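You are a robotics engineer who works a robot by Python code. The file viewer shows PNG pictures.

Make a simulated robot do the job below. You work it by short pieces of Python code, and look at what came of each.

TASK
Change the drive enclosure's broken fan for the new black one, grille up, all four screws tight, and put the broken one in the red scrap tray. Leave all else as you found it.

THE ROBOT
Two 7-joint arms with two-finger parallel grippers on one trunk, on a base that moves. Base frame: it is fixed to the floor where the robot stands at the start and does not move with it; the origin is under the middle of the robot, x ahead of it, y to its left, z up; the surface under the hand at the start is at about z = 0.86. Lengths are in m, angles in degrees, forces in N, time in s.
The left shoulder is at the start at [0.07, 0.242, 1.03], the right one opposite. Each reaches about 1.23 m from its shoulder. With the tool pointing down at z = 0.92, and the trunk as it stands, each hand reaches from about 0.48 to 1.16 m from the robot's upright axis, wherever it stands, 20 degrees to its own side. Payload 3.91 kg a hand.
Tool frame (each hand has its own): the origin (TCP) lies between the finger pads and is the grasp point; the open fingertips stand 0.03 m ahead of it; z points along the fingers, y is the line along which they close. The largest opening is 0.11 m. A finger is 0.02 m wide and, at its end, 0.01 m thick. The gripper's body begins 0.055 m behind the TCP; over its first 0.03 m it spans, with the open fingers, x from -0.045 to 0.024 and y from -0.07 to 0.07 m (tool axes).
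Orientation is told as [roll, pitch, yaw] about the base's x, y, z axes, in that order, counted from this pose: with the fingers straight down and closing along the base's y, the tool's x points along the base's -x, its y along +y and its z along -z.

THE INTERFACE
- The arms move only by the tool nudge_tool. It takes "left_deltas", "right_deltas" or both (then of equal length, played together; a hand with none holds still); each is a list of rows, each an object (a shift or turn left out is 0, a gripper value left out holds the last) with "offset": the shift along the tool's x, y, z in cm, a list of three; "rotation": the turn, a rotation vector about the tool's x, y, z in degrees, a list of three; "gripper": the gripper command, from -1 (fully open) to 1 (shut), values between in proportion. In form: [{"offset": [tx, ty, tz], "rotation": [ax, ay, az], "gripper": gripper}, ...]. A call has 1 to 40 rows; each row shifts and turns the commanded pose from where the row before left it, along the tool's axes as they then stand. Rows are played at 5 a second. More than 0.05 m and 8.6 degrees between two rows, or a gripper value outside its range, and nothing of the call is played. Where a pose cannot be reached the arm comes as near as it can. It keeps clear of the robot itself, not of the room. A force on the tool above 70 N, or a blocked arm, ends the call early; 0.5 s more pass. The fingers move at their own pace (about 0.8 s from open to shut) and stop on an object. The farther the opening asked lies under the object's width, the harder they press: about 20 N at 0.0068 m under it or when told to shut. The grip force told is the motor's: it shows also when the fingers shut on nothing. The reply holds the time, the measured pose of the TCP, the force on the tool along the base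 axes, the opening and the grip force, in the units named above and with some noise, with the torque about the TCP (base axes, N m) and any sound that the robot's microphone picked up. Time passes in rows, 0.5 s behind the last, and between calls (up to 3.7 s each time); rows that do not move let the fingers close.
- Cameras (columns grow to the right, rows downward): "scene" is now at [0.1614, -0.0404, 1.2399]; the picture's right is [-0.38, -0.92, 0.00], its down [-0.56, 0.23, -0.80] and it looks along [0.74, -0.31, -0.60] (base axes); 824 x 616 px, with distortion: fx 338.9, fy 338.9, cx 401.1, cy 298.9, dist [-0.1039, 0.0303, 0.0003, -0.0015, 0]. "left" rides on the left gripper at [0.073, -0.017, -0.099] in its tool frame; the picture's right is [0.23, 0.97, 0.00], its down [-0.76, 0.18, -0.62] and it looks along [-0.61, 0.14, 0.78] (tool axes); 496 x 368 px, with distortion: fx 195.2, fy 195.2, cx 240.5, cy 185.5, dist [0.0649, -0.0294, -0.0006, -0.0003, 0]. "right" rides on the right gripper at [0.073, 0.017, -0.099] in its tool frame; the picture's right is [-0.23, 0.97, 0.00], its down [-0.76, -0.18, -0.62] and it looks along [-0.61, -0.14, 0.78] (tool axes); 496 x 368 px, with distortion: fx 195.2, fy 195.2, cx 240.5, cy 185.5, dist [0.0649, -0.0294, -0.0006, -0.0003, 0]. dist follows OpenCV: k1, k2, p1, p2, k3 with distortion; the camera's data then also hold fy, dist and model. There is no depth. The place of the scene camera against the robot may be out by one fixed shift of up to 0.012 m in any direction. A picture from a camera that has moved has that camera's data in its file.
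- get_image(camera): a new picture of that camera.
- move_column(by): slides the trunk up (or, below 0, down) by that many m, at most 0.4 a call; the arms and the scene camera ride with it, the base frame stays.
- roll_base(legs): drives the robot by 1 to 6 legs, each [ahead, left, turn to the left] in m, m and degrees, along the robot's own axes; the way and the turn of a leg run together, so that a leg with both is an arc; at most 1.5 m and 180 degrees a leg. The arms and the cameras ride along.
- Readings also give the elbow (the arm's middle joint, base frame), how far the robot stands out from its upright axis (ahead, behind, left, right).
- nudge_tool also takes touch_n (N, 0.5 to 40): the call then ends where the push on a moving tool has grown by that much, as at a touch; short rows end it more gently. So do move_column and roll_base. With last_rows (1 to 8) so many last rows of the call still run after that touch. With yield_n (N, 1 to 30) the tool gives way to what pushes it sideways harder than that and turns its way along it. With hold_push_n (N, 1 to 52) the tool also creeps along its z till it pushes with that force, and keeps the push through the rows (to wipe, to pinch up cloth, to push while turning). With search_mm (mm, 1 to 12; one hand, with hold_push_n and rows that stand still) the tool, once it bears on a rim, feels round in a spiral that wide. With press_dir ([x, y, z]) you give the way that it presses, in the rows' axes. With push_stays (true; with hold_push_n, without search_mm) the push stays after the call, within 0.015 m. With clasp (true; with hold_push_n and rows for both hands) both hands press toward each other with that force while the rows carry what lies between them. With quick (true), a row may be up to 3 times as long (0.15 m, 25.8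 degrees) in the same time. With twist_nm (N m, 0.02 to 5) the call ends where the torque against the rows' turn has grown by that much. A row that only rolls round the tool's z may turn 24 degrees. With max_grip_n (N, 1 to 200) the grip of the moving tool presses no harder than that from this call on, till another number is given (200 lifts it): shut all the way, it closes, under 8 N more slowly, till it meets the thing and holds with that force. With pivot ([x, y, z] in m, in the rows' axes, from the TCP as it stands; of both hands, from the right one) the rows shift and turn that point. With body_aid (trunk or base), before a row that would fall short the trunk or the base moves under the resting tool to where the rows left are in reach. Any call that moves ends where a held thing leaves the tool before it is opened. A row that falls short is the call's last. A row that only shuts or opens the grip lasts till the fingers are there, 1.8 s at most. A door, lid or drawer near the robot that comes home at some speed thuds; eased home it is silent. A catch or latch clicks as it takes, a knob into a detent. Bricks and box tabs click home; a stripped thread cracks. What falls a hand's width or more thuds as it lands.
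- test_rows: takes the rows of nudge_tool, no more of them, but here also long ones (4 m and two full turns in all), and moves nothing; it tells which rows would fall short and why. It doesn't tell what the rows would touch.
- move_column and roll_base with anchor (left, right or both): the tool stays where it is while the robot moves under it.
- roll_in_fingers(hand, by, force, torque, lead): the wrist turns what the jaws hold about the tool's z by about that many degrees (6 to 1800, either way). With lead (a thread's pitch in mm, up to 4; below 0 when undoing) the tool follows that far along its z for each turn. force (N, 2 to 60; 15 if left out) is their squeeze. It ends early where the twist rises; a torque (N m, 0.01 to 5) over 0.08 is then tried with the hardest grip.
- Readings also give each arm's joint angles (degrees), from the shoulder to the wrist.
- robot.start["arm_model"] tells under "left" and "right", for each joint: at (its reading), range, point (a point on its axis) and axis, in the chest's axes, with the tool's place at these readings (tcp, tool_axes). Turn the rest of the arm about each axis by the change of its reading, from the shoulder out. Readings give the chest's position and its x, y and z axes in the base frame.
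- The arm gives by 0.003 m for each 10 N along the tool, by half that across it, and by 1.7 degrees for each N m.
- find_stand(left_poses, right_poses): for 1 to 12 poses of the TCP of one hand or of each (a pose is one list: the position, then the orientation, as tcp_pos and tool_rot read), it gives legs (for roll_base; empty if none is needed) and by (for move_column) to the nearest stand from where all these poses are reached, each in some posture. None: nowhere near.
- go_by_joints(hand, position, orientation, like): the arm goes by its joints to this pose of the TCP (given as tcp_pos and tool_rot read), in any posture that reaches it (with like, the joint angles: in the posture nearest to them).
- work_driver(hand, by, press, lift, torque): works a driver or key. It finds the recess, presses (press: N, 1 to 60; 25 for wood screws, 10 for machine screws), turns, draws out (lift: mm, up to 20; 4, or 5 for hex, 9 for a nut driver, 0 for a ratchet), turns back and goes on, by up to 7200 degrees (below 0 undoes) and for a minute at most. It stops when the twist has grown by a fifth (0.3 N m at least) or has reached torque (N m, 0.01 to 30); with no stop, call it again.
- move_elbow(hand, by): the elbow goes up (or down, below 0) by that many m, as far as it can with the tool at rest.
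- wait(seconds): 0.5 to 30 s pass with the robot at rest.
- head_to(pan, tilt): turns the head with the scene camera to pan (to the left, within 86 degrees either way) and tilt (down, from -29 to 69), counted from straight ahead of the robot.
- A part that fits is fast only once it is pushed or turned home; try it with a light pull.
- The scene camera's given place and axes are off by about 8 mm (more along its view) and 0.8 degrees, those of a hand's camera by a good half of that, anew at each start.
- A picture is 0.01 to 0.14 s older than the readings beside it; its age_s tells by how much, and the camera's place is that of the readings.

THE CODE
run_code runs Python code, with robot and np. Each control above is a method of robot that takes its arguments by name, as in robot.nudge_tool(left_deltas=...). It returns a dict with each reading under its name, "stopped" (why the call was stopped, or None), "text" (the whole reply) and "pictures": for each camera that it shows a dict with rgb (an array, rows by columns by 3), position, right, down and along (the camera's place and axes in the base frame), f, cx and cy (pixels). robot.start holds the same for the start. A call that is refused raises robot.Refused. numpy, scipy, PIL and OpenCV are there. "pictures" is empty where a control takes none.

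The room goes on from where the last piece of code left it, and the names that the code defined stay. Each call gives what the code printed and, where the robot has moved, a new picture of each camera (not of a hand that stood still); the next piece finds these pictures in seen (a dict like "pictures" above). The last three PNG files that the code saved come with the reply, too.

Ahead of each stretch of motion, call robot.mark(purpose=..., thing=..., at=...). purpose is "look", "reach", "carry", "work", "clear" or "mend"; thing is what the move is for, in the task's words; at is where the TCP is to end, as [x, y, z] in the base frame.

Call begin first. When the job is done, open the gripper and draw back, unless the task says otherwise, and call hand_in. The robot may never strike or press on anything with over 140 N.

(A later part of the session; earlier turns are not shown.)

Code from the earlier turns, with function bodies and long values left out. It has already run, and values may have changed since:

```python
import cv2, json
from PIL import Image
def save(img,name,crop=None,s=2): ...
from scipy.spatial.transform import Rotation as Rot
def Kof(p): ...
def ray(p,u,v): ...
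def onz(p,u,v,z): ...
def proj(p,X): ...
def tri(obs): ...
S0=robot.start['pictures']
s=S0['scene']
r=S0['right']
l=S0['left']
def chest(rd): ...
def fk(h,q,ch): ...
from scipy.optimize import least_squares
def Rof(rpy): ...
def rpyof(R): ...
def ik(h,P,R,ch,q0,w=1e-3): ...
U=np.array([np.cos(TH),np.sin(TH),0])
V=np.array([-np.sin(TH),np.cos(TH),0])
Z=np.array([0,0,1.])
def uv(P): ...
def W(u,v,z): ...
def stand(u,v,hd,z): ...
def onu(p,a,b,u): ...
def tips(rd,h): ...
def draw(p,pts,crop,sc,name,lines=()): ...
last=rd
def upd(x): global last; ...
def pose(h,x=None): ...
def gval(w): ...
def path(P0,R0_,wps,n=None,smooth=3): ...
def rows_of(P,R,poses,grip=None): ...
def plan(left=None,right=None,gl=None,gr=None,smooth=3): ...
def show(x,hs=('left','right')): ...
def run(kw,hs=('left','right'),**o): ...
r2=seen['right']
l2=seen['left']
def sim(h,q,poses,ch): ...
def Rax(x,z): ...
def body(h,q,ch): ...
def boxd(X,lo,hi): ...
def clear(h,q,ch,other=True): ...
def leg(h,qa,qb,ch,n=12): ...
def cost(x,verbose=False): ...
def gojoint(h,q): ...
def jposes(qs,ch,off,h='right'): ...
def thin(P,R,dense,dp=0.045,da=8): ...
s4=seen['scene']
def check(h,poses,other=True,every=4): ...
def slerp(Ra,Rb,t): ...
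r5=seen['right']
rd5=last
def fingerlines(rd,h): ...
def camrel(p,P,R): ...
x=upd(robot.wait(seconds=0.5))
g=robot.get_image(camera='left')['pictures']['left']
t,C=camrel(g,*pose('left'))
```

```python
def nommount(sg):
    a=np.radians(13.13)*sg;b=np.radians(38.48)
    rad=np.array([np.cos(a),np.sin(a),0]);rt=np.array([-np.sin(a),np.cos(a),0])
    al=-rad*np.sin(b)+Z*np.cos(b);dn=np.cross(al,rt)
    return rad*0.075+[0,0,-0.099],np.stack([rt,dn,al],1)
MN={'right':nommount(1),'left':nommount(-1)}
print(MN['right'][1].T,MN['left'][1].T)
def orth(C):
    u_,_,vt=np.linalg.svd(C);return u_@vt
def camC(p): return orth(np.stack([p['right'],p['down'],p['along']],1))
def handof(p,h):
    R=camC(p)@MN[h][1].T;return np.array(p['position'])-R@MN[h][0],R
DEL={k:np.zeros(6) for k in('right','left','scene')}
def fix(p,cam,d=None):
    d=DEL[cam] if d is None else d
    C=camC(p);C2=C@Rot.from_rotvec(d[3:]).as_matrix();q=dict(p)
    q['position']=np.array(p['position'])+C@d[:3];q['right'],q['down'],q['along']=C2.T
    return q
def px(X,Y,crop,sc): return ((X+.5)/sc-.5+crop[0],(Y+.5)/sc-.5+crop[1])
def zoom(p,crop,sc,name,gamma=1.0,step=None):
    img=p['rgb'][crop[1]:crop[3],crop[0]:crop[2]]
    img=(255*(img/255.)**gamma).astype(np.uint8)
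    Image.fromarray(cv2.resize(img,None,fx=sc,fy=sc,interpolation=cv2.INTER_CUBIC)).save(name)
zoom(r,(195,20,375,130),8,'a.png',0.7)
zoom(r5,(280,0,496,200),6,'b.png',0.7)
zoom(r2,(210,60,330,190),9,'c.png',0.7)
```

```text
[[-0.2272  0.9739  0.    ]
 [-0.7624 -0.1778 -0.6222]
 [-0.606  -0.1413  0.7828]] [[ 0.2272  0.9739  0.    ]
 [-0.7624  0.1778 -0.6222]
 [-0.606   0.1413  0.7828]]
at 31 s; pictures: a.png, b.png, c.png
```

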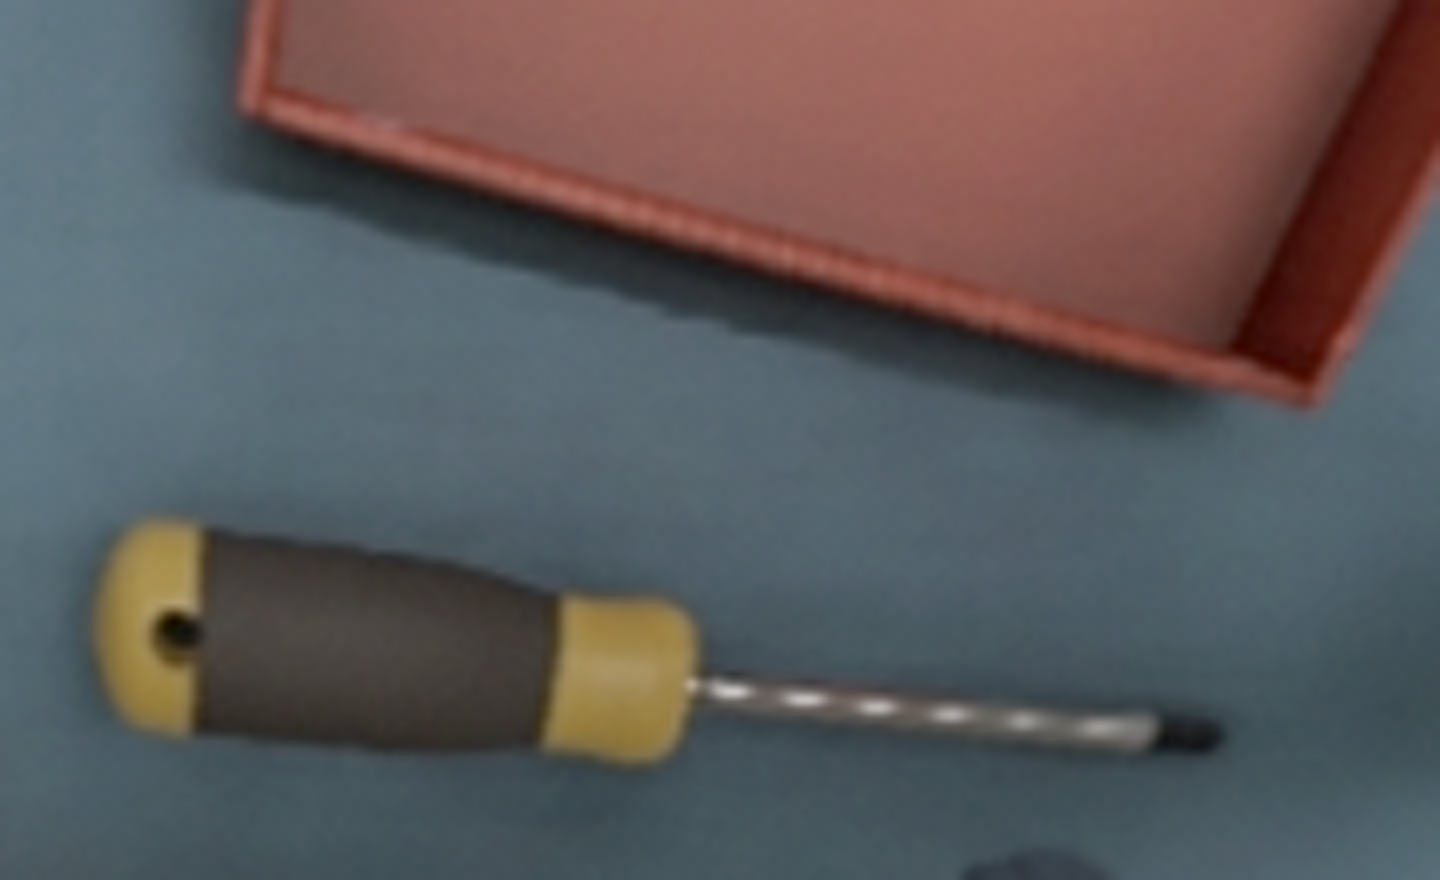

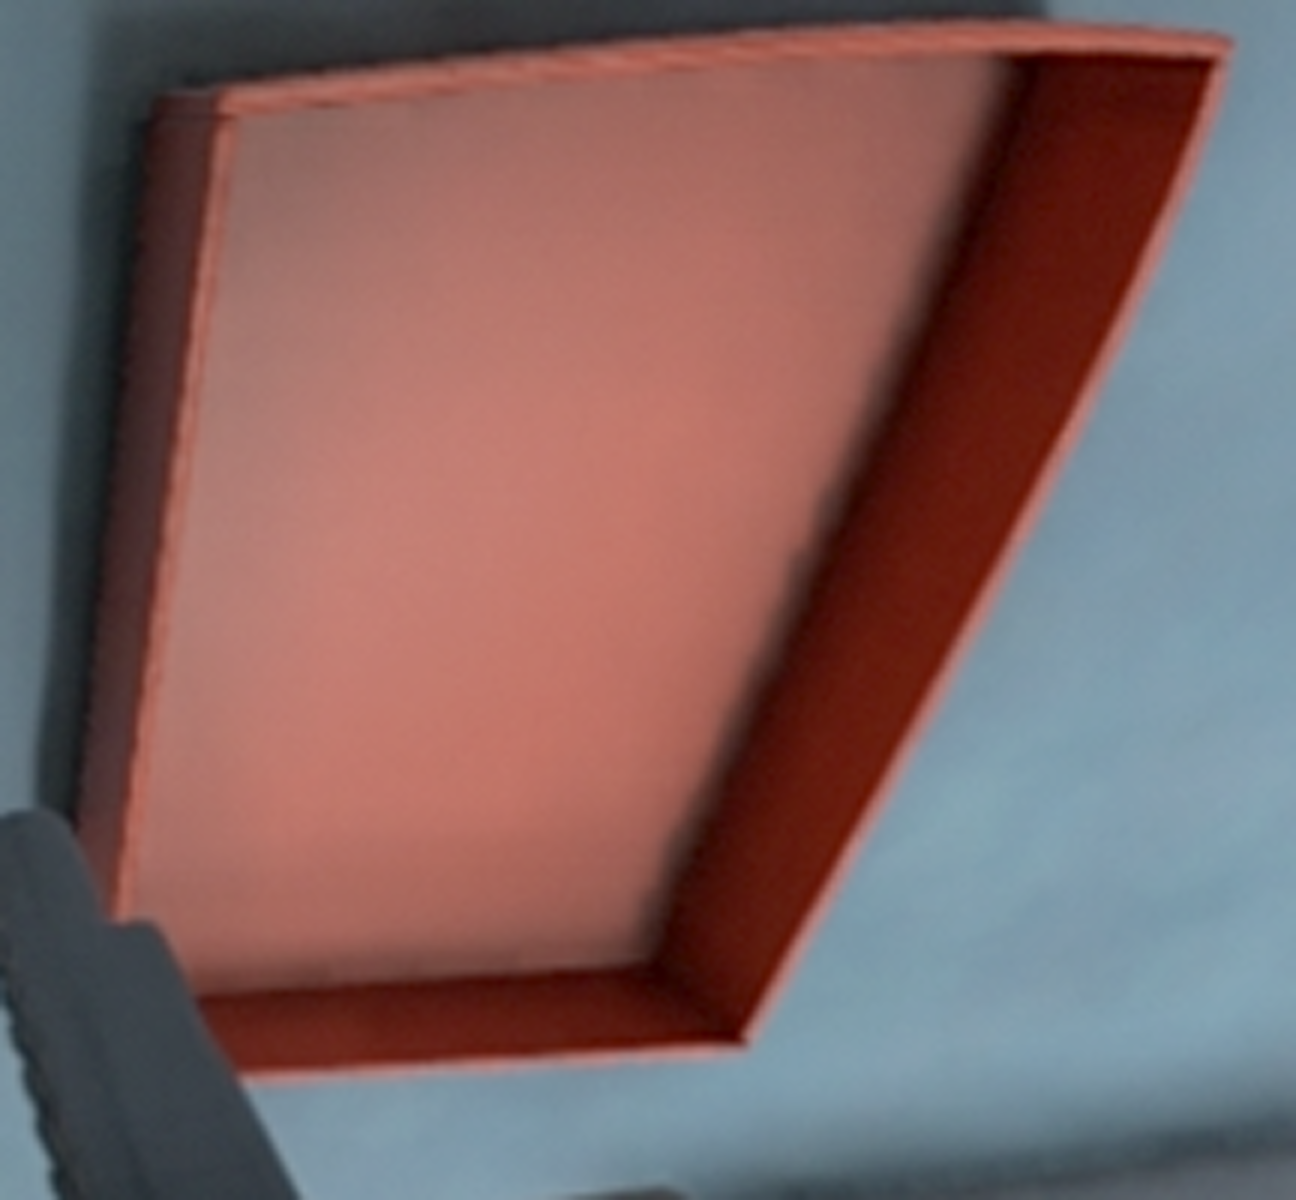

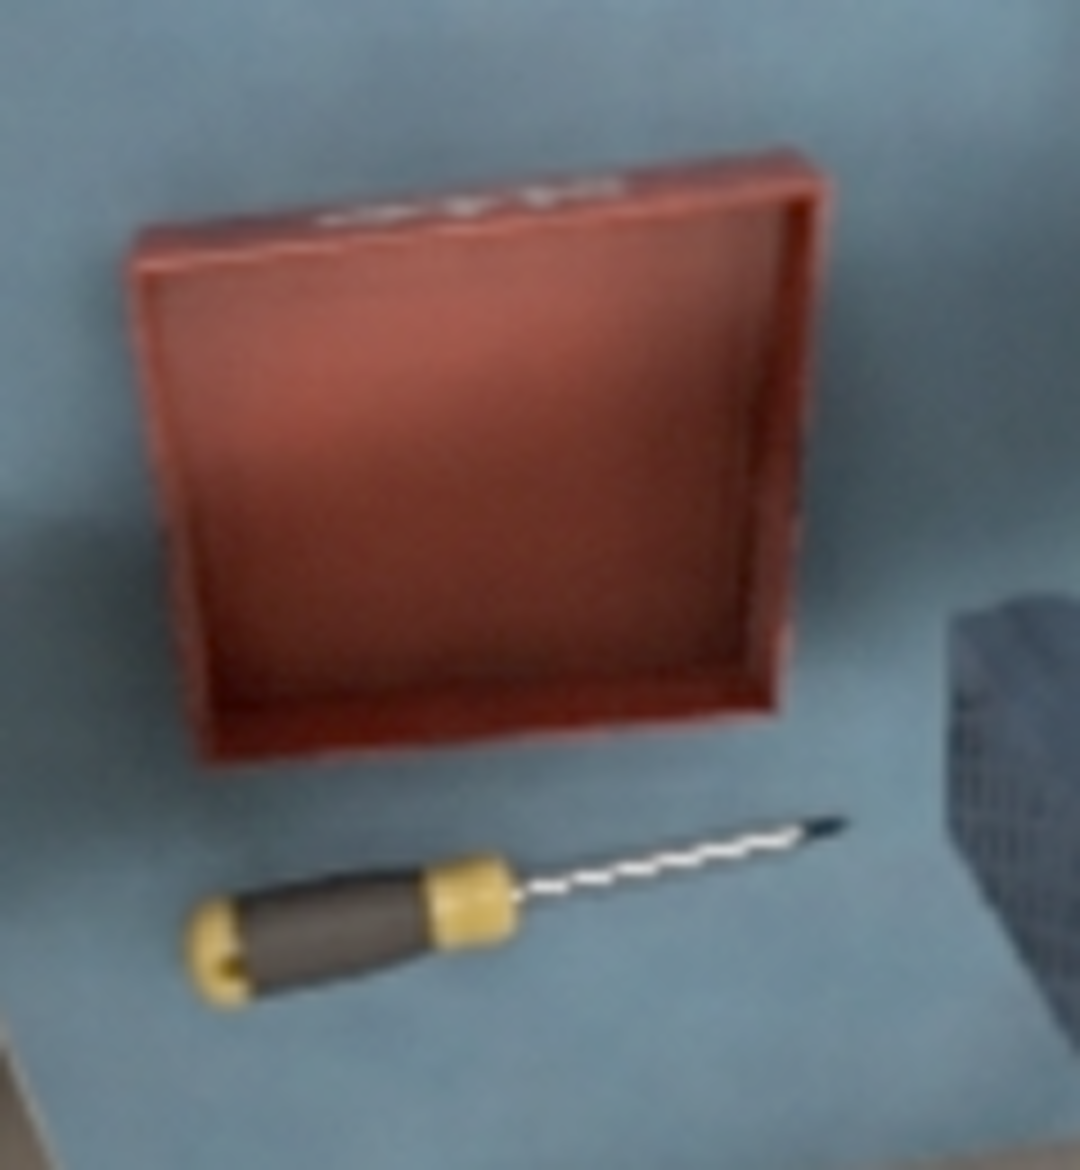

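```python
OBS=[]  # (cam,pic,name,u,v,sigma)
def add(cam,p,crop,sc,sig=0.6,**pts):
    for n,(X,Y) in pts.items(): OBS.append((cam,p,n,*px(X,Y,crop,sc),sig))
add('right',r,(195,20),8,trBR=(238,108),trBL=(1322,410),dtip=(1226,737),dblack=(1155,732),dhole=(178,634))
add('right',r5,(280,0),6,trBR=(216,90),trFR=(1236,36),trFL=(753,1050))
add('right',r5,(160,0),6,dtip=(569,1131),dblack=(562,1096),dhole=(406,157))
add('right',r2,(210,60),9,trBR=(200,772),trBL=(783,718),trFL=(830,178),trFR=(130,262),dtip=(851,822),dblack=(802,831))
add('scene',s4,(350,220),7,trBR=(1045,262),trBL=(703,325),trFL=(853,508),trFR=(1225,428),dtip=(582,334),dblack=(620,323))
FO=[] # finger obs (cam,point in hand,u,v)
def addf(cam,w,crop,sc,*items):
    for sg,xx,X,Y in items: FO.append((cam,np.array([xx,sg*w/2,0.03]),*px(X,Y,crop,sc)))
addf('right',0.1101,(120,100),6,(-1,.01,287,355),(-1,-.01,347,477),(1,.01,1175,168),(1,-.01,1173,317))
addf('right',0.0549,(160,0),6,(-1,.01,250,916),(-1,-.01,297,1037),(1,.01,697,821))
addf('left',0.0602,(150,120),7,(-1,.01,392,174),(1,.01,942,287),(1,-.01,887,415))
addf('left',0.1103,(0,0),3,(-1,.01,514,412),(1,.01,942,500),(1,-.01,911,553))
def handpic(cam):
    p=dict(S0[cam]);p['position']=MN[cam][0];p['right'],p['down'],p['along']=MN[cam][1].T;return p
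PTS={}
def ba(verbose=True,extra=None,fsig=0.7):
    cams=['right','left','scene'];names=sorted({o[2] for o in OBS if sum(1 for k in OBS if k[2]==o[2])>1})
    ob=[o for o in OBS if o[2] in names]
    X0=[tri([(fix(o[1],o[0]),o[3],o[4]) for o in ob if o[2]==n])[0] for n in names]
    def res(x,split=False):
        D={c:x[6*i:6*i+6] for i,c in enumerate(cams)};X=dict(zip(names,x[18:].reshape(-1,3)))
        cache={};a=[]
        for c,p,n,u_,v_,sg in ob:
            if id(p) not in cache: cache[id(p)]=fix(p,c,D[c])
            a.append((proj(cache[id(p)],X[n])[0]-[u_,v_])/sg)
        b=[(proj(fix(handpic(c),c,D[c]),Xh)[0]-[u_,v_])/fsig for c,Xh,u_,v_ in FO]
        pr=[D[c]/np.r_[[.003 if c!='scene' else .008]*3,[.006 if c!='scene' else .01]*3] for c in cams]
        if split: return a,b
        return np.concatenate([np.ravel(a),np.ravel(b),np.ravel(pr),extra(X) if extra else []])
    o=least_squares(res,np.r_[np.concatenate([DEL[c] for c in cams]),np.ravel(X0)],x_scale=0.003,loss='soft_l1')
    for i,c in enumerate(cams): DEL[c]=o.x[6*i:6*i+6].copy()
    PTS.update(zip(names,o.x[18:].reshape(-1,3)))
    a,b=res(o.x,True)
    if verbose:
        for c in cams: print(c,(DEL[c][:3]*1000).round(1),np.degrees(DEL[c][3:]).round(2))
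        for n in names: print(n,uv(PTS[n]),[(k[0][0],(e*k[5]).round(1).tolist()) for k,e in zip(ob,a) if k[2]==n])
        print('fingers',(np.array(b)*fsig).round(1).tolist())
ba()
rf=fix(r,'right');r5f=fix(r5,'right')
def plane(p,a,b):
    o,d1=ray(p,*a);_,d2=ray(p,*b);n=np.cross(d1,d2);return o,n/np.linalg.norm(n)
o2,n2=plane(r5f,px(398,185,(160,0),6),px(569,1131,(160,0),6))
def hit(p,a,o2,n2):
    o,d=ray(p,*a);return o+d*((o2-o)@n2)/(d@n2)
for n,a in dict(butt=(93,620),cap=(200,632),neck=(553,673),collar=(697,686),tip=(1226,737)).items(): print(n,uv(hit(rf,px(*a,(195,20),8),o2,n2)))
def dia(p,a,b,X): 
    o,d1=ray(p,*a);_,d2=ray(p,*b);return 2*np.linalg.norm(X-o)*np.sin(np.arccos(d1@d2)/2)
for a,b in[((205,530),(195,735)),((400,555),(385,750)),((560,595),(543,752)),((650,597),(635,767))]:
    m=px((a[0]+b[0])/2,(a[1]+b[1])/2,(195,20),8);X=hit(rf,m,o2,n2);print(uv(X),dia(rf,px(*a,(195,20),8),px(*b,(195,20),8),X))
print(uv(handof(r5,'right')[0]),rpyof(handof(r5,'right')[1]))
```

```text
right [ 0.2  0.7 -0.9] [-0.05  0.03 -0.24]
left [-1.9 -4.2 -6.3] [ 0.01 -0.1   0.26]
scene [ 5.5 -3.2  4.8] [0.21 0.03 0.18]
dblack [ 0.8469 -0.2424  0.8633] [('r', [0.0, -0.1]), ('r', [0.1, -0.4]), ('r', [0.2, 0.4]), ('s', [-0.5, -0.4])]
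dhole [ 0.8395 -0.4183  0.8865] [('r', [-0.3, -0.1]), ('r', [-0.0, 0.1])]
dtip [ 0.8479 -0.2273  0.8597] [('r', [-0.0, -0.0]), ('r', [-0.1, 0.1]), ('r', [0.2, -0.0]), ('s', [0.3, 0.1])]
trBL [ 0.7934 -0.251   0.8897] [('r', [-0.1, -0.0]), ('r', [0.3, 0.1]), ('s', [0.2, 0.0])]
trBR [ 0.7727 -0.4106  0.8903] [('r', [-0.1, -0.1]), ('r', [0.0, 0.0]), ('r', [0.1, 0.3]), ('s', [0.0, 0.2])]
trFL [ 0.6633 -0.2362  0.8904] [('r', [-0.2, 0.2]), ('r', [-0.1, -0.3]), ('s', [0.6, -0.2])]
trFR [ 0.6438 -0.3944  0.8909] [('r', [0.1, 0.0]), ('r', [-0.5, 0.0]), ('s', [-0.8, 0.1])]
fingers [[-0.5, -0.1], [0.6, 0.1], [0.2, -0.2], [0.2, 0.4], [0.1, -0.6], [0.9, 0.7], [-0.8, -0.2], [0.8, -0.2], [-0.2, -0.6], [-1.0, 1.3], [-0.2, -0.2], [0.4, -0.4], [-0.0, 1.3]]
butt [ 0.8414 -0.4329  0.8774]
cap [ 0.8419 -0.4153  0.8756]
neck [ 0.8437 -0.3542  0.8722]
collar [ 0.8446 -0.328   0.8687]
tip [ 0.8476 -0.2281  0.8612]
[ 0.8419 -0.4152  0.876 ] 0.031219975932334925
[ 0.843  -0.3824  0.872 ] 0.03043514496228856
[ 0.8436 -0.3545  0.8728] 0.024751438084474303
[ 0.8442 -0.3381  0.8707] 0.027074075955560533
[ 0.8447 -0.3438  0.9895] [-0.0999 -0.3545 72.6569]
at 31 s; pictures: none, as the robot has not moved
```

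```python
def snap(cam):
    return robot.get_image(camera=cam)['pictures'][cam]
def rpose(h,x=None):
    x=x or last
    return np.array(x[h+'_tcp_pos'],float),Rof(x[h+'_tool_rot'])
def pose(h,x=None):
    if x is not None: return rpose(h,x)
    return handof(snap(h),h)
def L(P): return [round(float(a),4) for a in P]
DB=W(0.8414,-0.4329,0.8772);DT=W(0.8478,-0.2275,0.8602)
dax=(DB-DT)/np.linalg.norm(DB-DT)
zg=-Z-dax*(-Z@dax);zg/=np.linalg.norm(zg)
Rpick=np.stack([dax,np.cross(zg,dax),zg],1)
Apick=DB-dax*0.092
Ppick=Apick-zg*0.0215
print(uv(Apick),uv(Ppick),rpyof(Rpick),uv(Ppick+zg*.03))
robot.mark(purpose='reach',thing='screwdriver',at=L(Ppick))
kw=plan(right=[(Ppick-zg*0.04,Rpick,0.12),(Ppick,Rpick,0.06)],gr={0:gval(0.048)})
x=run(kw,('right',))
P,R=pose('right');print(uv(P),rpyof(R))
```

```text
[ 0.8443 -0.3413  0.8696] [ 0.8443 -0.3395  0.891 ] [ 0.      4.729  69.9153] [ 0.8442 -0.342   0.8611]
t 32.9 stopped None
right uv [ 0.8444 -0.3393  0.8917] rot [0.0, 4.7, 70.0] F [-1.3, -0.3, 0.7] T [0.03, 0.0, 0.01] w 0.0483 0.1 q [89.4, 56.7, -103.2, 70.3, 89.5, -77.7, -74.2] elb [ 0.352 -0.393  1.201]
  > right joints allow a turn about the tool's z of: [240.0, -90.0]
  > stops so far: 1
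[ 0.8432 -0.3379  0.8923] [ 0.0318  4.5592 70.0282]
at 33 s; pictures: scene, right
```

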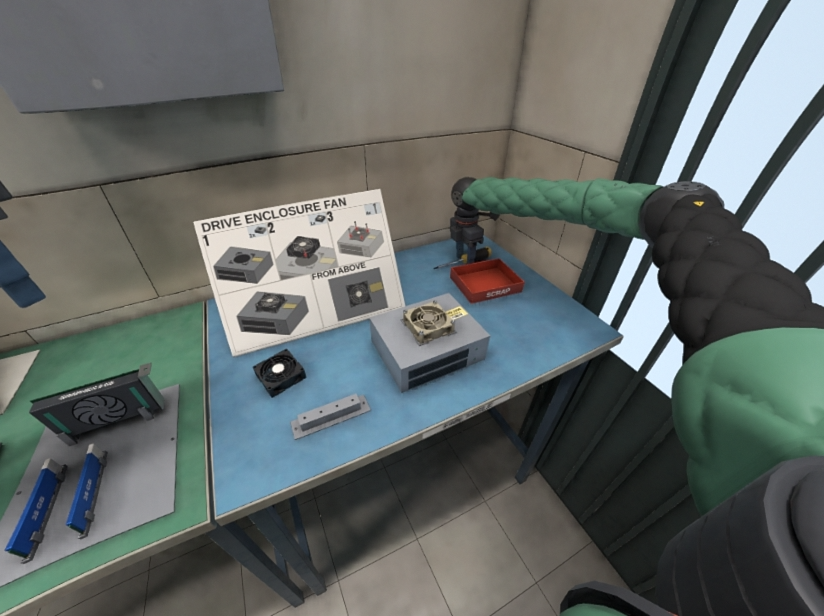

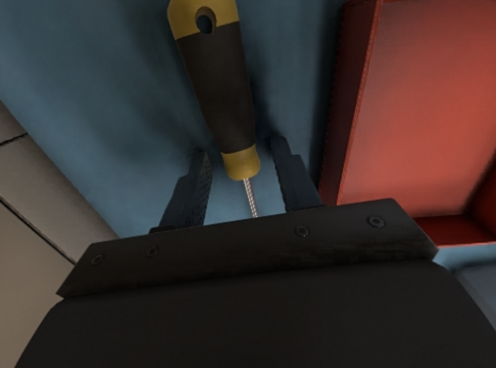

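```python
r6=seen['right'];r6f=fix(r6,'right')
draw(r6f,[PTS['dhole'],PTS['trBR'],PTS['trBL']],(140,0,400,230),6,'a.png',[[DB,DB+(DT-DB)*.25,DB+(DT-DB)*.5,DT]])
P,R=handof(r6,'right');print(R.T@(DB-P),R.T@(DT-P),last['chest position'],last['chest axes'])
```

```text
[ 0.0935 -0.001   0.0226] [-0.1127 -0.0014  0.0232] [0.0562, 0.2748, 1.2119] [[0.9488, -0.3158, -0.0093], [0.3159, 0.9488, 0.0015], [0.0084, -0.0043, 1.0]]
at 33 s; pictures: a.png
```

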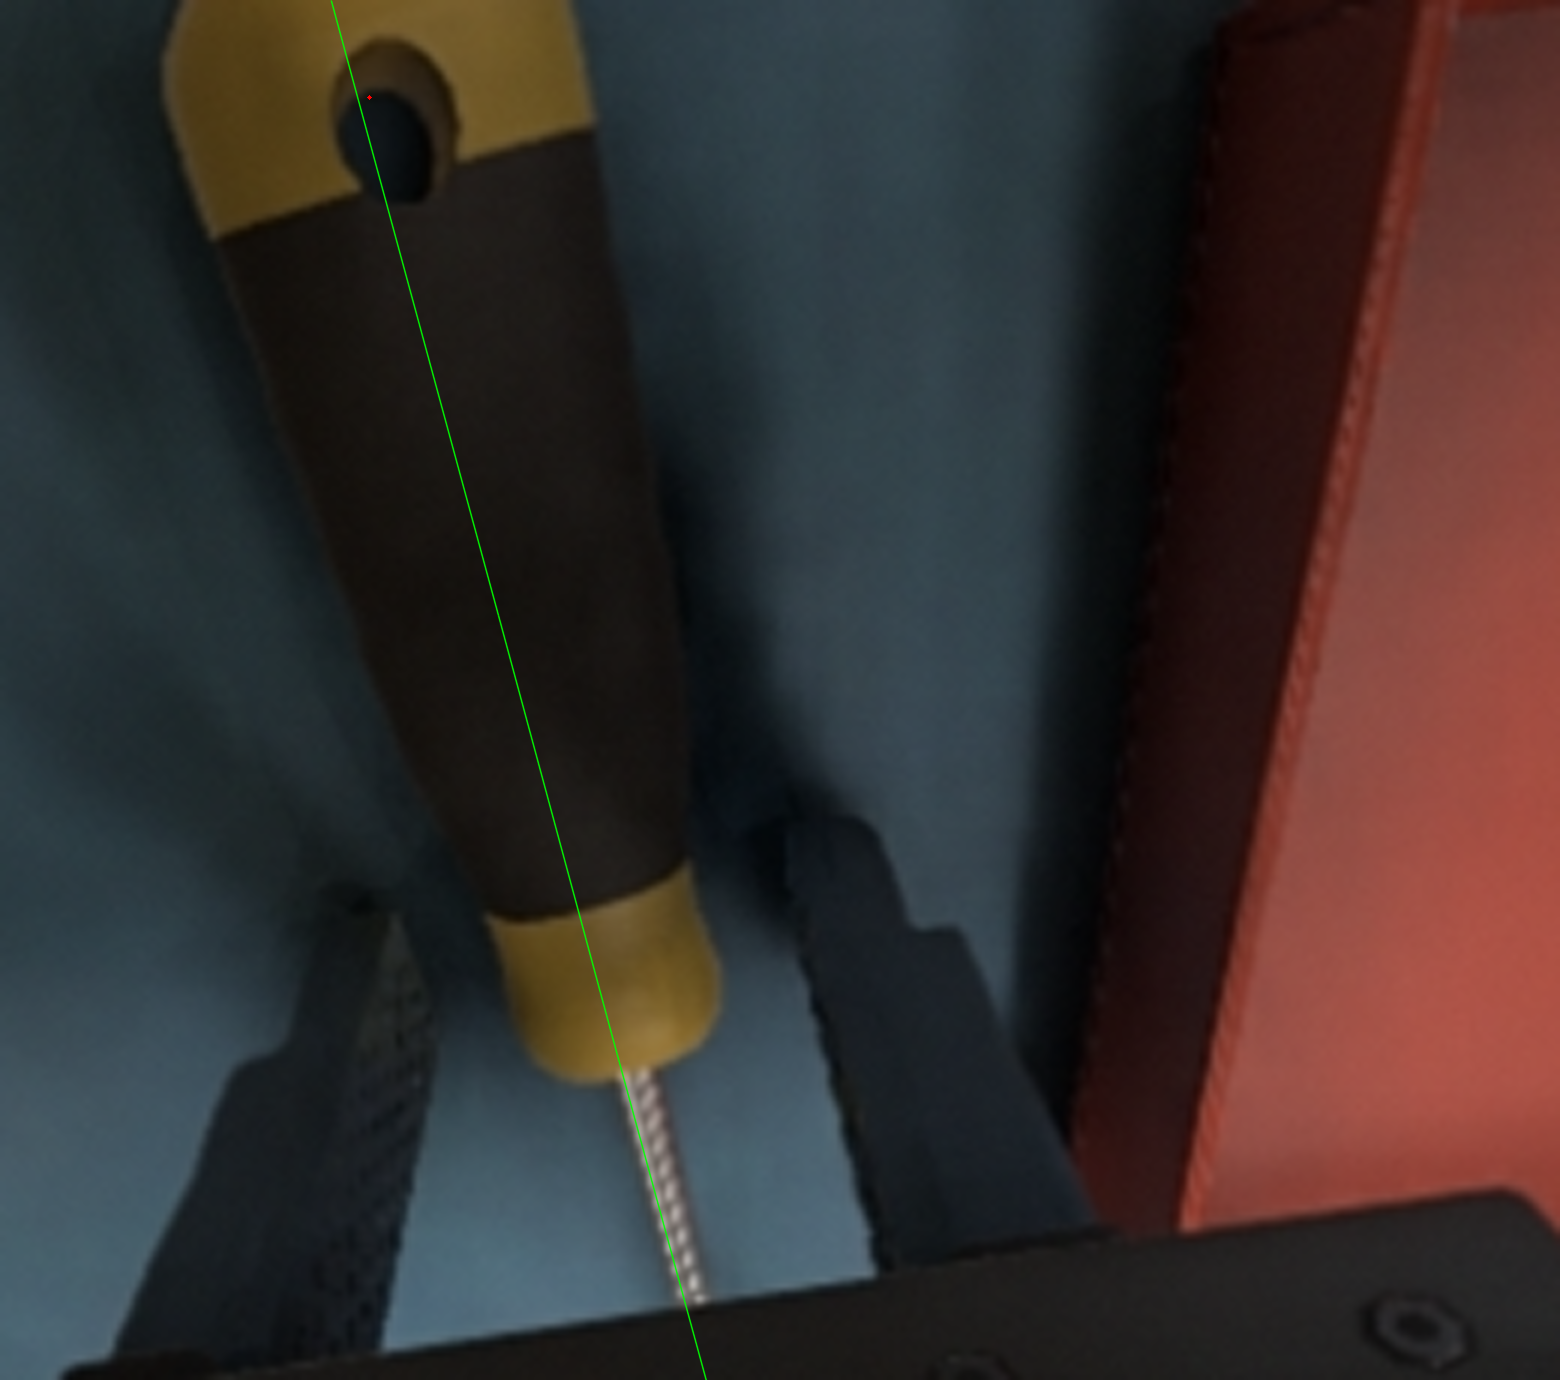

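```python
rd6=last
def repose(p,h,P,R):
    q=dict(p);q['position']=P+R@MN[h][0];q['right'],q['down'],q['along']=(R@MN[h][1]).T;return q
add('right',r6,(140,0),6,dhole=(396,120))
zoom(r6,(300,0,496,260),5,'a.png',0.7)
ba()
OBS_cam=list(OBS)
mp={id(r):repose(r,'right',*rpose('right',robot.start)),id(r2):repose(r2,'right',W(0.6275,-0.3533,1.2368),Rof([0,0.1,-18.5])),id(r5):repose(r5,'right',*rpose('right',rd5)),id(r6):repose(r6,'right',*rpose('right',rd6))}
OBS=[(o[0],mp.get(id(o[1]),o[1]))+o[2:] for o in OBS]
ba()
```

```text
right [ 0.   1.  -1.1] [ 0.05  0.07 -0.19]
left [-1.9 -4.2 -6.3] [ 0.01 -0.1   0.26]
scene [ 5.  -3.1  3.1] [0.16 0.03 0.14]
dblack [ 0.8469 -0.2418  0.8623] [('r', [-0.0, -0.1]), ('r', [0.2, -0.3]), ('r', [0.2, 0.5]), ('s', [-0.6, -0.3])]
dhole [ 0.8399 -0.4186  0.8737] [('r', [0.4, -2.2]), ('r', [0.2, 0.2]), ('r', [-0.5, -0.1])]
dtip [ 0.8478 -0.2267  0.8588] [('r', [-0.1, -0.0]), ('r', [-0.1, 0.1]), ('r', [0.2, -0.0]), ('s', [0.2, 0.1])]
trBL [ 0.7932 -0.2504  0.8892] [('r', [-0.1, -0.0]), ('r', [0.3, 0.1]), ('s', [0.1, 0.0])]
trBR [ 0.7724 -0.4107  0.8895] [('r', [-0.2, -0.1]), ('r', [-0.0, 0.2]), ('r', [-0.1, 0.3]), ('s', [0.1, 0.2])]
trFL [ 0.6627 -0.2358  0.89  ] [('r', [-0.2, 0.2]), ('r', [-0.2, -0.4]), ('s', [0.6, -0.2])]
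trFR [ 0.643  -0.3944  0.8907] [('r', [0.0, 0.1]), ('r', [-0.7, 0.0]), ('s', [-0.6, 0.1])]
fingers [[-0.3, -0.0], [0.8, 0.2], [0.2, -0.2], [0.1, 0.4], [0.3, -0.5], [1.0, 0.8], [-0.8, -0.2], [0.8, -0.2], [-0.2, -0.6], [-1.0, 1.3], [-0.2, -0.2], [0.4, -0.4], [-0.0, 1.3]]
right [ 0.4  0.1 -1.6] [-0.3  -0.01 -0.14]
left [-1.9 -4.2 -6.3] [ 0.01 -0.1   0.26]
scene [ 5.3 -2.8  5.6] [0.32 0.1  0.16]
dblack [ 0.8457 -0.2431  0.8657] [('r', [0.3, -0.4]), ('r', [-0.2, -0.5]), ('r', [0.0, 0.6]), ('s', [-0.4, -0.4])]
dhole [ 0.8381 -0.4179  0.8907] [('r', [0.0, 0.3]), ('r', [-1.5, 0.2]), ('r', [0.5, -0.1])]
dtip [ 0.8468 -0.228   0.8619] [('r', [0.3, -0.2]), ('r', [-0.5, -0.1]), ('r', [0.0, 0.1]), ('s', [0.4, 0.1])]
trBL [ 0.7928 -0.2514  0.891 ] [('r', [0.0, -0.0]), ('r', [0.1, 0.3]), ('s', [0.2, 0.2])]
trBR [ 0.7714 -0.4099  0.8938] [('r', [0.6, -0.4]), ('r', [-0.2, -0.2]), ('r', [-0.0, 0.7]), ('s', [0.0, -0.1])]
trFL [ 0.6626 -0.2359  0.8925] [('r', [-0.2, 0.1]), ('r', [-0.0, -0.2]), ('s', [0.5, -0.2])]
trFR [ 0.6429 -0.393   0.8931] [('r', [0.1, 0.0]), ('r', [-0.4, 0.1]), ('s', [-1.0, 0.3])]
fingers [[-0.3, 0.1], [0.8, 0.2], [-0.2, -0.1], [-0.2, 0.4], [0.1, -0.4], [0.9, 0.8], [-1.1, -0.0], [0.8, -0.2], [-0.2, -0.6], [-1.0, 1.3], [-0.2, -0.2], [0.4, -0.4], [-0.0, 1.3]]
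at 33 s; pictures: a.png
```

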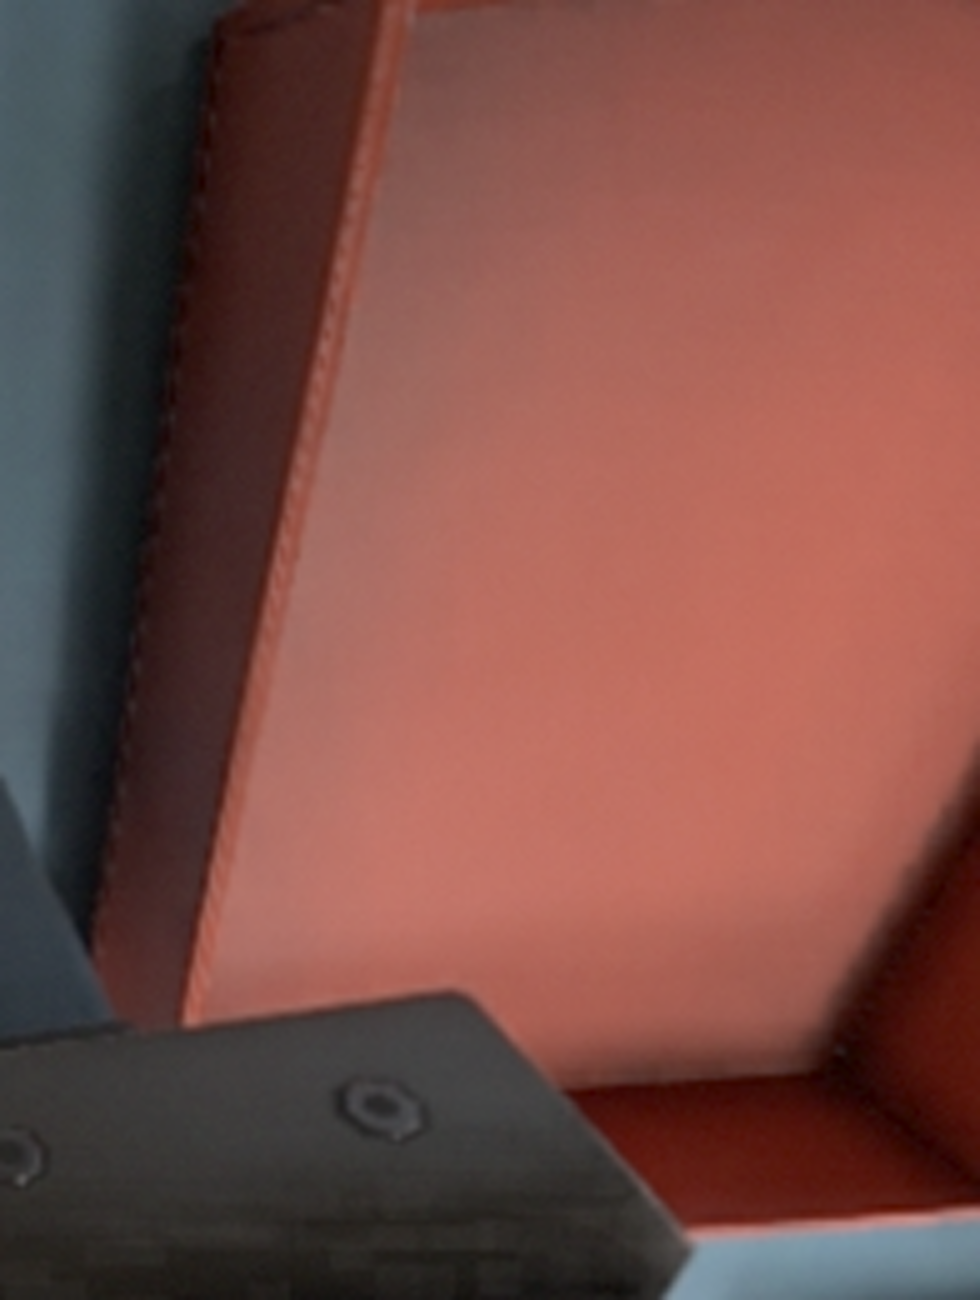

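```python
def avgpose(a,b,wa=0.6):
    return a[0]*wa+b[0]*(1-wa),slerp(b[1],a[1],wa)
def pose(h,x=None):
    if x is not None: return rpose(h,x)
    return avgpose(rpose(h),handof(snap(h),h))
def pic(h):
    p=snap(h);return repose(p,h,*avgpose(rpose(h),handof(p,h)))
robot.mark(purpose='reach',thing='screwdriver',at=L(rpose('right')[0]))
x=run(dict(right_deltas=[{'gripper':1}]),('right',))
PICK=pose('right');print(uv(PICK[0]),rpyof(PICK[1]))
ang=30
ah=np.cos(np.radians(ang))*U+np.sin(np.radians(ang))*V
RH=Rax(Z,ah);PH=W(0.655,0.13,1.11)
wp=[(PICK[0]+W(-0.01,0,0.09),PICK[1],0.15),(W(0.70,-0.12,1.12),slerp(PICK[1],RH,0.5),0.22),(PH,RH,0.22)]
ps=path(*PICK,wp);print(len(ps));check('right',ps)
print([uv(p+r_@np.array([-0.113,0,0.022])).round(2).tolist() for p,r_ in ps[::2]])
```

```text
t 33.5 stopped None
right uv [ 0.8443 -0.3386  0.8912] rot [0.0, 5.3, 70.1] F [-0.1, -0.3, 0.4] T [0.0, 0.02, 0.02] w 0.0267 19.7 q [89.4, 56.7, -103.3, 70.6, 89.0, -77.7, -73.7] elb [ 0.351 -0.398  1.202]
  > right joints allow a turn about the tool's z of: [240.0, -90.0]
  > stops so far: 1
[ 0.8444 -0.3389  0.8917] [-0.0268  5.2149 70.0382]
24
clear [ 0.01   0.069  0.238 -0.005  0.086 -0.005  0.172] maxerr 0.0
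    [  90.   57. -103.   71.   89.  -79.  -74.] [ 0.35 -0.4   1.2 ]
    [  97.   61. -102.   81.   85.  -83.  -73.] [ 0.32 -0.42  1.24]
    [ 101.   69. -102.  106.   67.  -75.  -71.] [ 0.25 -0.45  1.25]
    [ 103.   73. -101.  124.   47.  -69.  -73.] [ 0.22 -0.47  1.25]
    [  99.   71. -102.  134.   22.  -60.  -74.] [ 0.24 -0.46  1.24]
    [  93.   65. -104.  136.   -6.  -50.  -75.] [ 0.28 -0.44  1.22]
    [  90.   62. -104.  135.  -19.  -45.  -77.] [ 0.31 -0.43  1.21]
[[0.85, -0.23, 0.87], [0.84, -0.23, 0.92], [0.82, -0.21, 0.96], [0.78, -0.17, 0.98], [0.74, -0.13, 0.99], [0.71, -0.1, 1.01], [0.68, -0.06, 1.02], [0.67, -0.02, 1.02], [0.66, 0.01, 1.01], [0.66, 0.05, 1.0], [0.67, 0.1, 1.0], [0.67, 0.13, 1.0]]
at 34 s; pictures: scene, right
```

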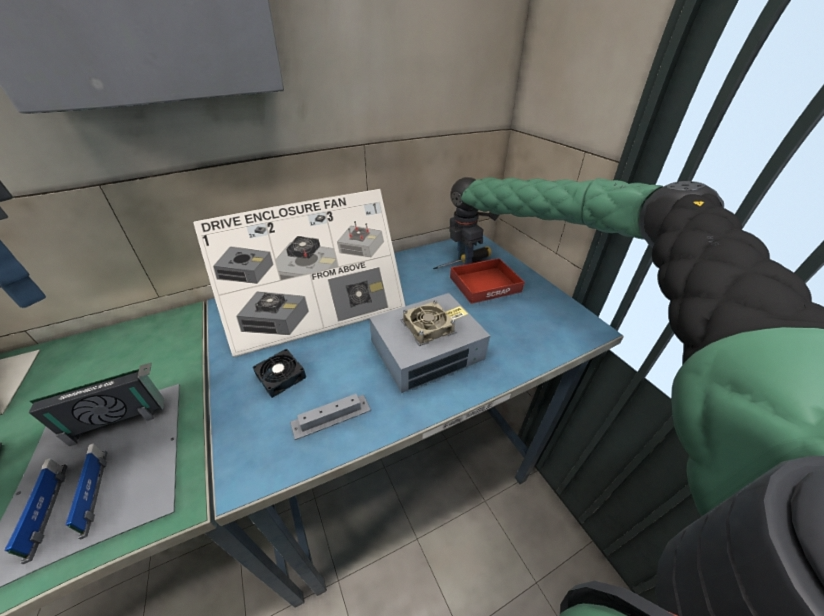

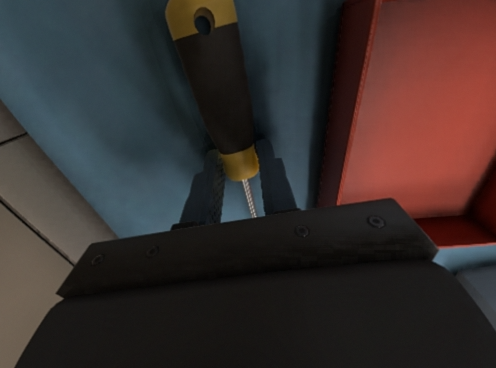

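```python
sf=fix(s,'scene');s4f=fix(s4,'scene');r2f=fix(r2,'right')
print('TL',uv(tri([(sf,195,136),(s4f,193,220)])[0]))
print('BL',uv(tri([(sf,204.5,293),(s4f,232,354)])[0]))
print('TR',uv(tri([(r2f,441,223),(s4f,380,188)])[0]),tri([(r2f,441,223),(s4f,380,188)])[1])
print('BR',uv(onz(r2f,377.5,85,0.86)))
print('door foot',uv(onz(s4f,560,505,0)),uv(onz(s4f,610,560,0)))
wp=[(PICK[0]+W(-0.02,0,0.09),PICK[1],0.15),(W(0.675,-0.15,1.12),slerp(PICK[1],RH,0.45),0.22),(PH,RH,0.22)]
ps=path(*PICK,wp);print(len(ps));check('right',ps)
print([uv(p+r_@np.array([-0.113,0,0.022])).round(2).tolist() for p,r_ in ps[::2]])
```

```text
TL [0.8788 0.3463 1.1223]
BL [0.7299 0.3515 0.8607]
TR [ 0.8753 -0.0772  1.1197] [0.0004519275526026092, 0.0004519275526029824]
BR [ 0.7236 -0.0708  0.86  ]
door foot [ 0.2856 -0.5507  0.    ] [ 0.0623 -0.5764  0.    ]
24
clear [ 0.     0.07   0.251  0.014  0.097 -0.005  0.172] maxerr 0.0
    [  90.   57. -103.   71.   89.  -79.  -74.] [ 0.35 -0.4   1.2 ]
    [  97.   62. -102.   83.   85.  -83.  -72.] [ 0.31 -0.43  1.24]
    [ 102.   71. -101.  109.   67.  -77.  -71.] [ 0.23 -0.46  1.25]
    [ 103.   76. -100.  128.   48.  -70.  -74.] [ 0.19 -0.48  1.24]
    [  98.   72. -102.  136.   21.  -60.  -74.] [ 0.22 -0.47  1.23]
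    [  93.   66. -103.  137.   -6.  -50.  -76.] [ 0.28 -0.44  1.22]
    [  90.   62. -103.  135.  -19.  -45.  -77.] [ 0.31 -0.43  1.2 ]
[[0.85, -0.23, 0.87], [0.84, -0.23, 0.92], [0.81, -0.21, 0.96], [0.76, -0.17, 0.98], [0.72, -0.14, 1.0], [0.68, -0.1, 1.02], [0.65, -0.07, 1.03], [0.64, -0.03, 1.02], [0.65, 0.01, 1.01], [0.65, 0.05, 1.0], [0.66, 0.1, 1.0], [0.67, 0.13, 1.0]]
at 34 s; pictures: none, as the robot has not moved
```

```python
wp=[(PICK[0]+W(-0.015,0,0.09),PICK[1],0.15),(W(0.725,-0.11,1.12),slerp(PICK[1],RH,0.45),0.22),(PH,RH,0.22)]
ps=path(*PICK,wp);print(len(ps));check('right',ps)
BUTT=PH+RH@np.array([0.093,0,0.0225])
RL=Rof([0,0,-78.3]);print(RL[:,1],ah)
wl=[(BUTT+Z*0.07,RL,0.2)]
check('left',path(*pose('left'),wl),other=False)
kw=plan(left=wl,right=wp);t=robot.test_rows(**kw)['text'];print(t)
if t.startswith('every'):
    robot.mark(purpose='carry',thing='screwdriver (to the left hand)',at=L(PH))
    x=run(kw)
```

```text
24
clear [ 0.025  0.069  0.216 -0.005  0.083 -0.005  0.172] maxerr 0.0
    [  90.   57. -103.   71.   89.  -79.  -74.] [ 0.35 -0.4   1.2 ]
    [  97.   61. -102.   82.   85.  -83.  -72.] [ 0.31 -0.42  1.24]
    [ 101.   67. -102.  106.   67.  -76.  -70.] [ 0.27 -0.45  1.25]
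    [ 103.   69. -101.  123.   47.  -71.  -71.] [ 0.25 -0.46  1.26]
    [  99.   68. -103.  132.   21.  -61.  -72.] [ 0.26 -0.45  1.24]
    [  94.   64. -104.  136.   -6.  -51.  -75.] [ 0.29 -0.44  1.22]
    [  91.   62. -104.  135.  -19.  -45.  -76.] [ 0.31 -0.43  1.21]
[0.9792 0.2028 0.    ] [0.9792 0.2028 0.    ]
clear [0.602 0.23  0.065 0.132 0.277 0.332] maxerr 0.0
    [ 105.   52.  -78.  124.  111. -104.   26.] [0.38 0.92 1.31]
    [ 105.   37.  -80.  114.  109. -102.   27.] [0.46 0.81 1.34]
    [ 105.   22.  -81.  100.  107. -102.   23.] [0.52 0.68 1.35]
    [ 105.   14.  -82.   91.  106. -102.   20.] [0.54 0.62 1.36]
every row is in reach
t 39.5 stopped None
left uv [0.6737 0.1445 1.2737] rot [0.1, -0.2, -78.2] F [0.4, -0.8, -0.7] T [0.01, 0.01, -0.02] w 0.0602 0.1 q [104.2, 14.6, -80.7, 92.1, 103.8, -101.7, 20.2] elb [0.539 0.623 1.356]
right uv [0.6565 0.1282 1.1112] rot [-109.4, 89.8, 81.7] F [0.2, -0.4, -1.8] T [-0.02, 0.01, 0.02] w 0.0267 20.1 q [90.2, 61.7, -104.7, 135.2, -21.2, -45.8, -75.4] elb [ 0.311 -0.421  1.214]
  > left joints allow a turn about the tool's z of: [190.0, -190.0]
  > right joints allow a turn about the tool's z of: [360.0, -120.0]
  > stops so far: 1
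at 39 s; pictures: scene, right, left
```

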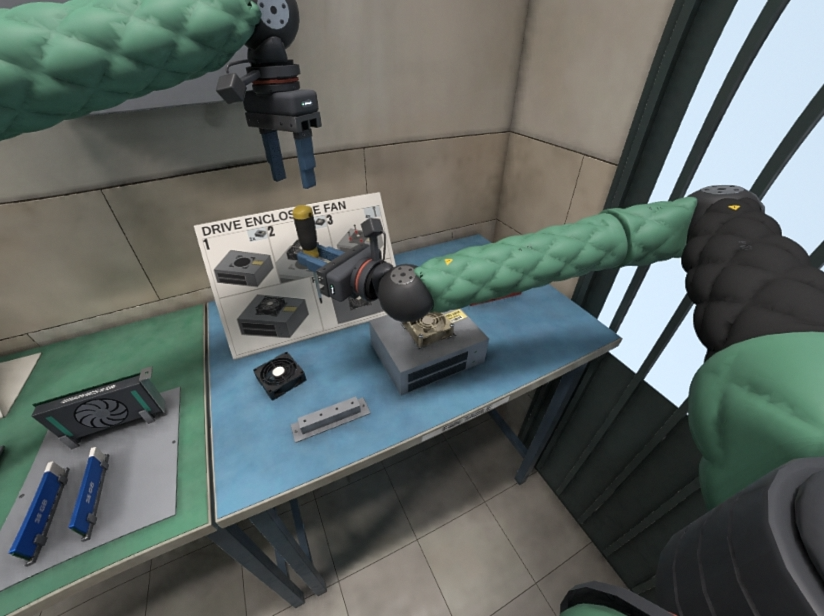

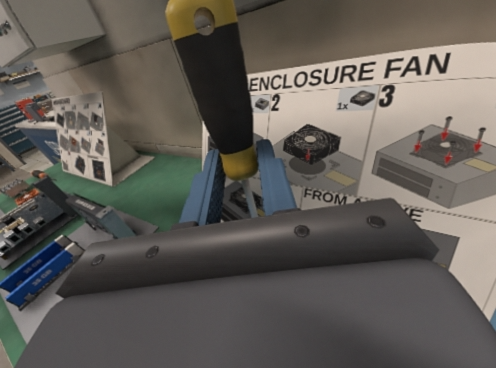

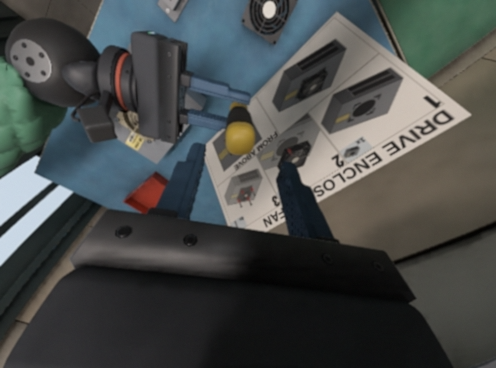

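```python
r7=pic('right');l7=pic('left');s7=snap('scene')
Pg,Rg_=handof(r7,'right');Pl,Rl=handof(l7,'left')
for h in('left','right'): print(h,uv(rpose(h)[0]),uv(handof(snap(h),h)[0]))
ax=[Pg+Rg_@np.array([t,0,0.0222]) for t in(0.093,0.06,0.03,0,-0.05,-0.113)]
print([ (Rl.T@(a-Pl)).round(4) for a in ax])
draw(fix(l7,'left'),ax,(170,50,310,190),9,'a.png',[ax])
draw(fix(r7,'right'),ax,(140,0,320,230),6,'b.png',[ax])
draw(fix(s7,'scene'),ax+tips(last,'left'),(240,120,400,330),6,'c.png',[ax])
```

```text
left [0.6737 0.1445 1.2737] [0.6724 0.1444 1.2727]
right [0.6565 0.1282 1.1112] [0.657 0.129 1.112]
[array([-0.0058, -0.0002,  0.0688]), array([-0.0056, -0.0002,  0.1018]), array([-0.0054, -0.0003,  0.1318]), array([-0.0052, -0.0003,  0.1618]), array([-0.0049, -0.0004,  0.2118]), array([-0.0045, -0.0005,  0.2748])]
at 39 s; pictures: a.png, b.png, c.png
```

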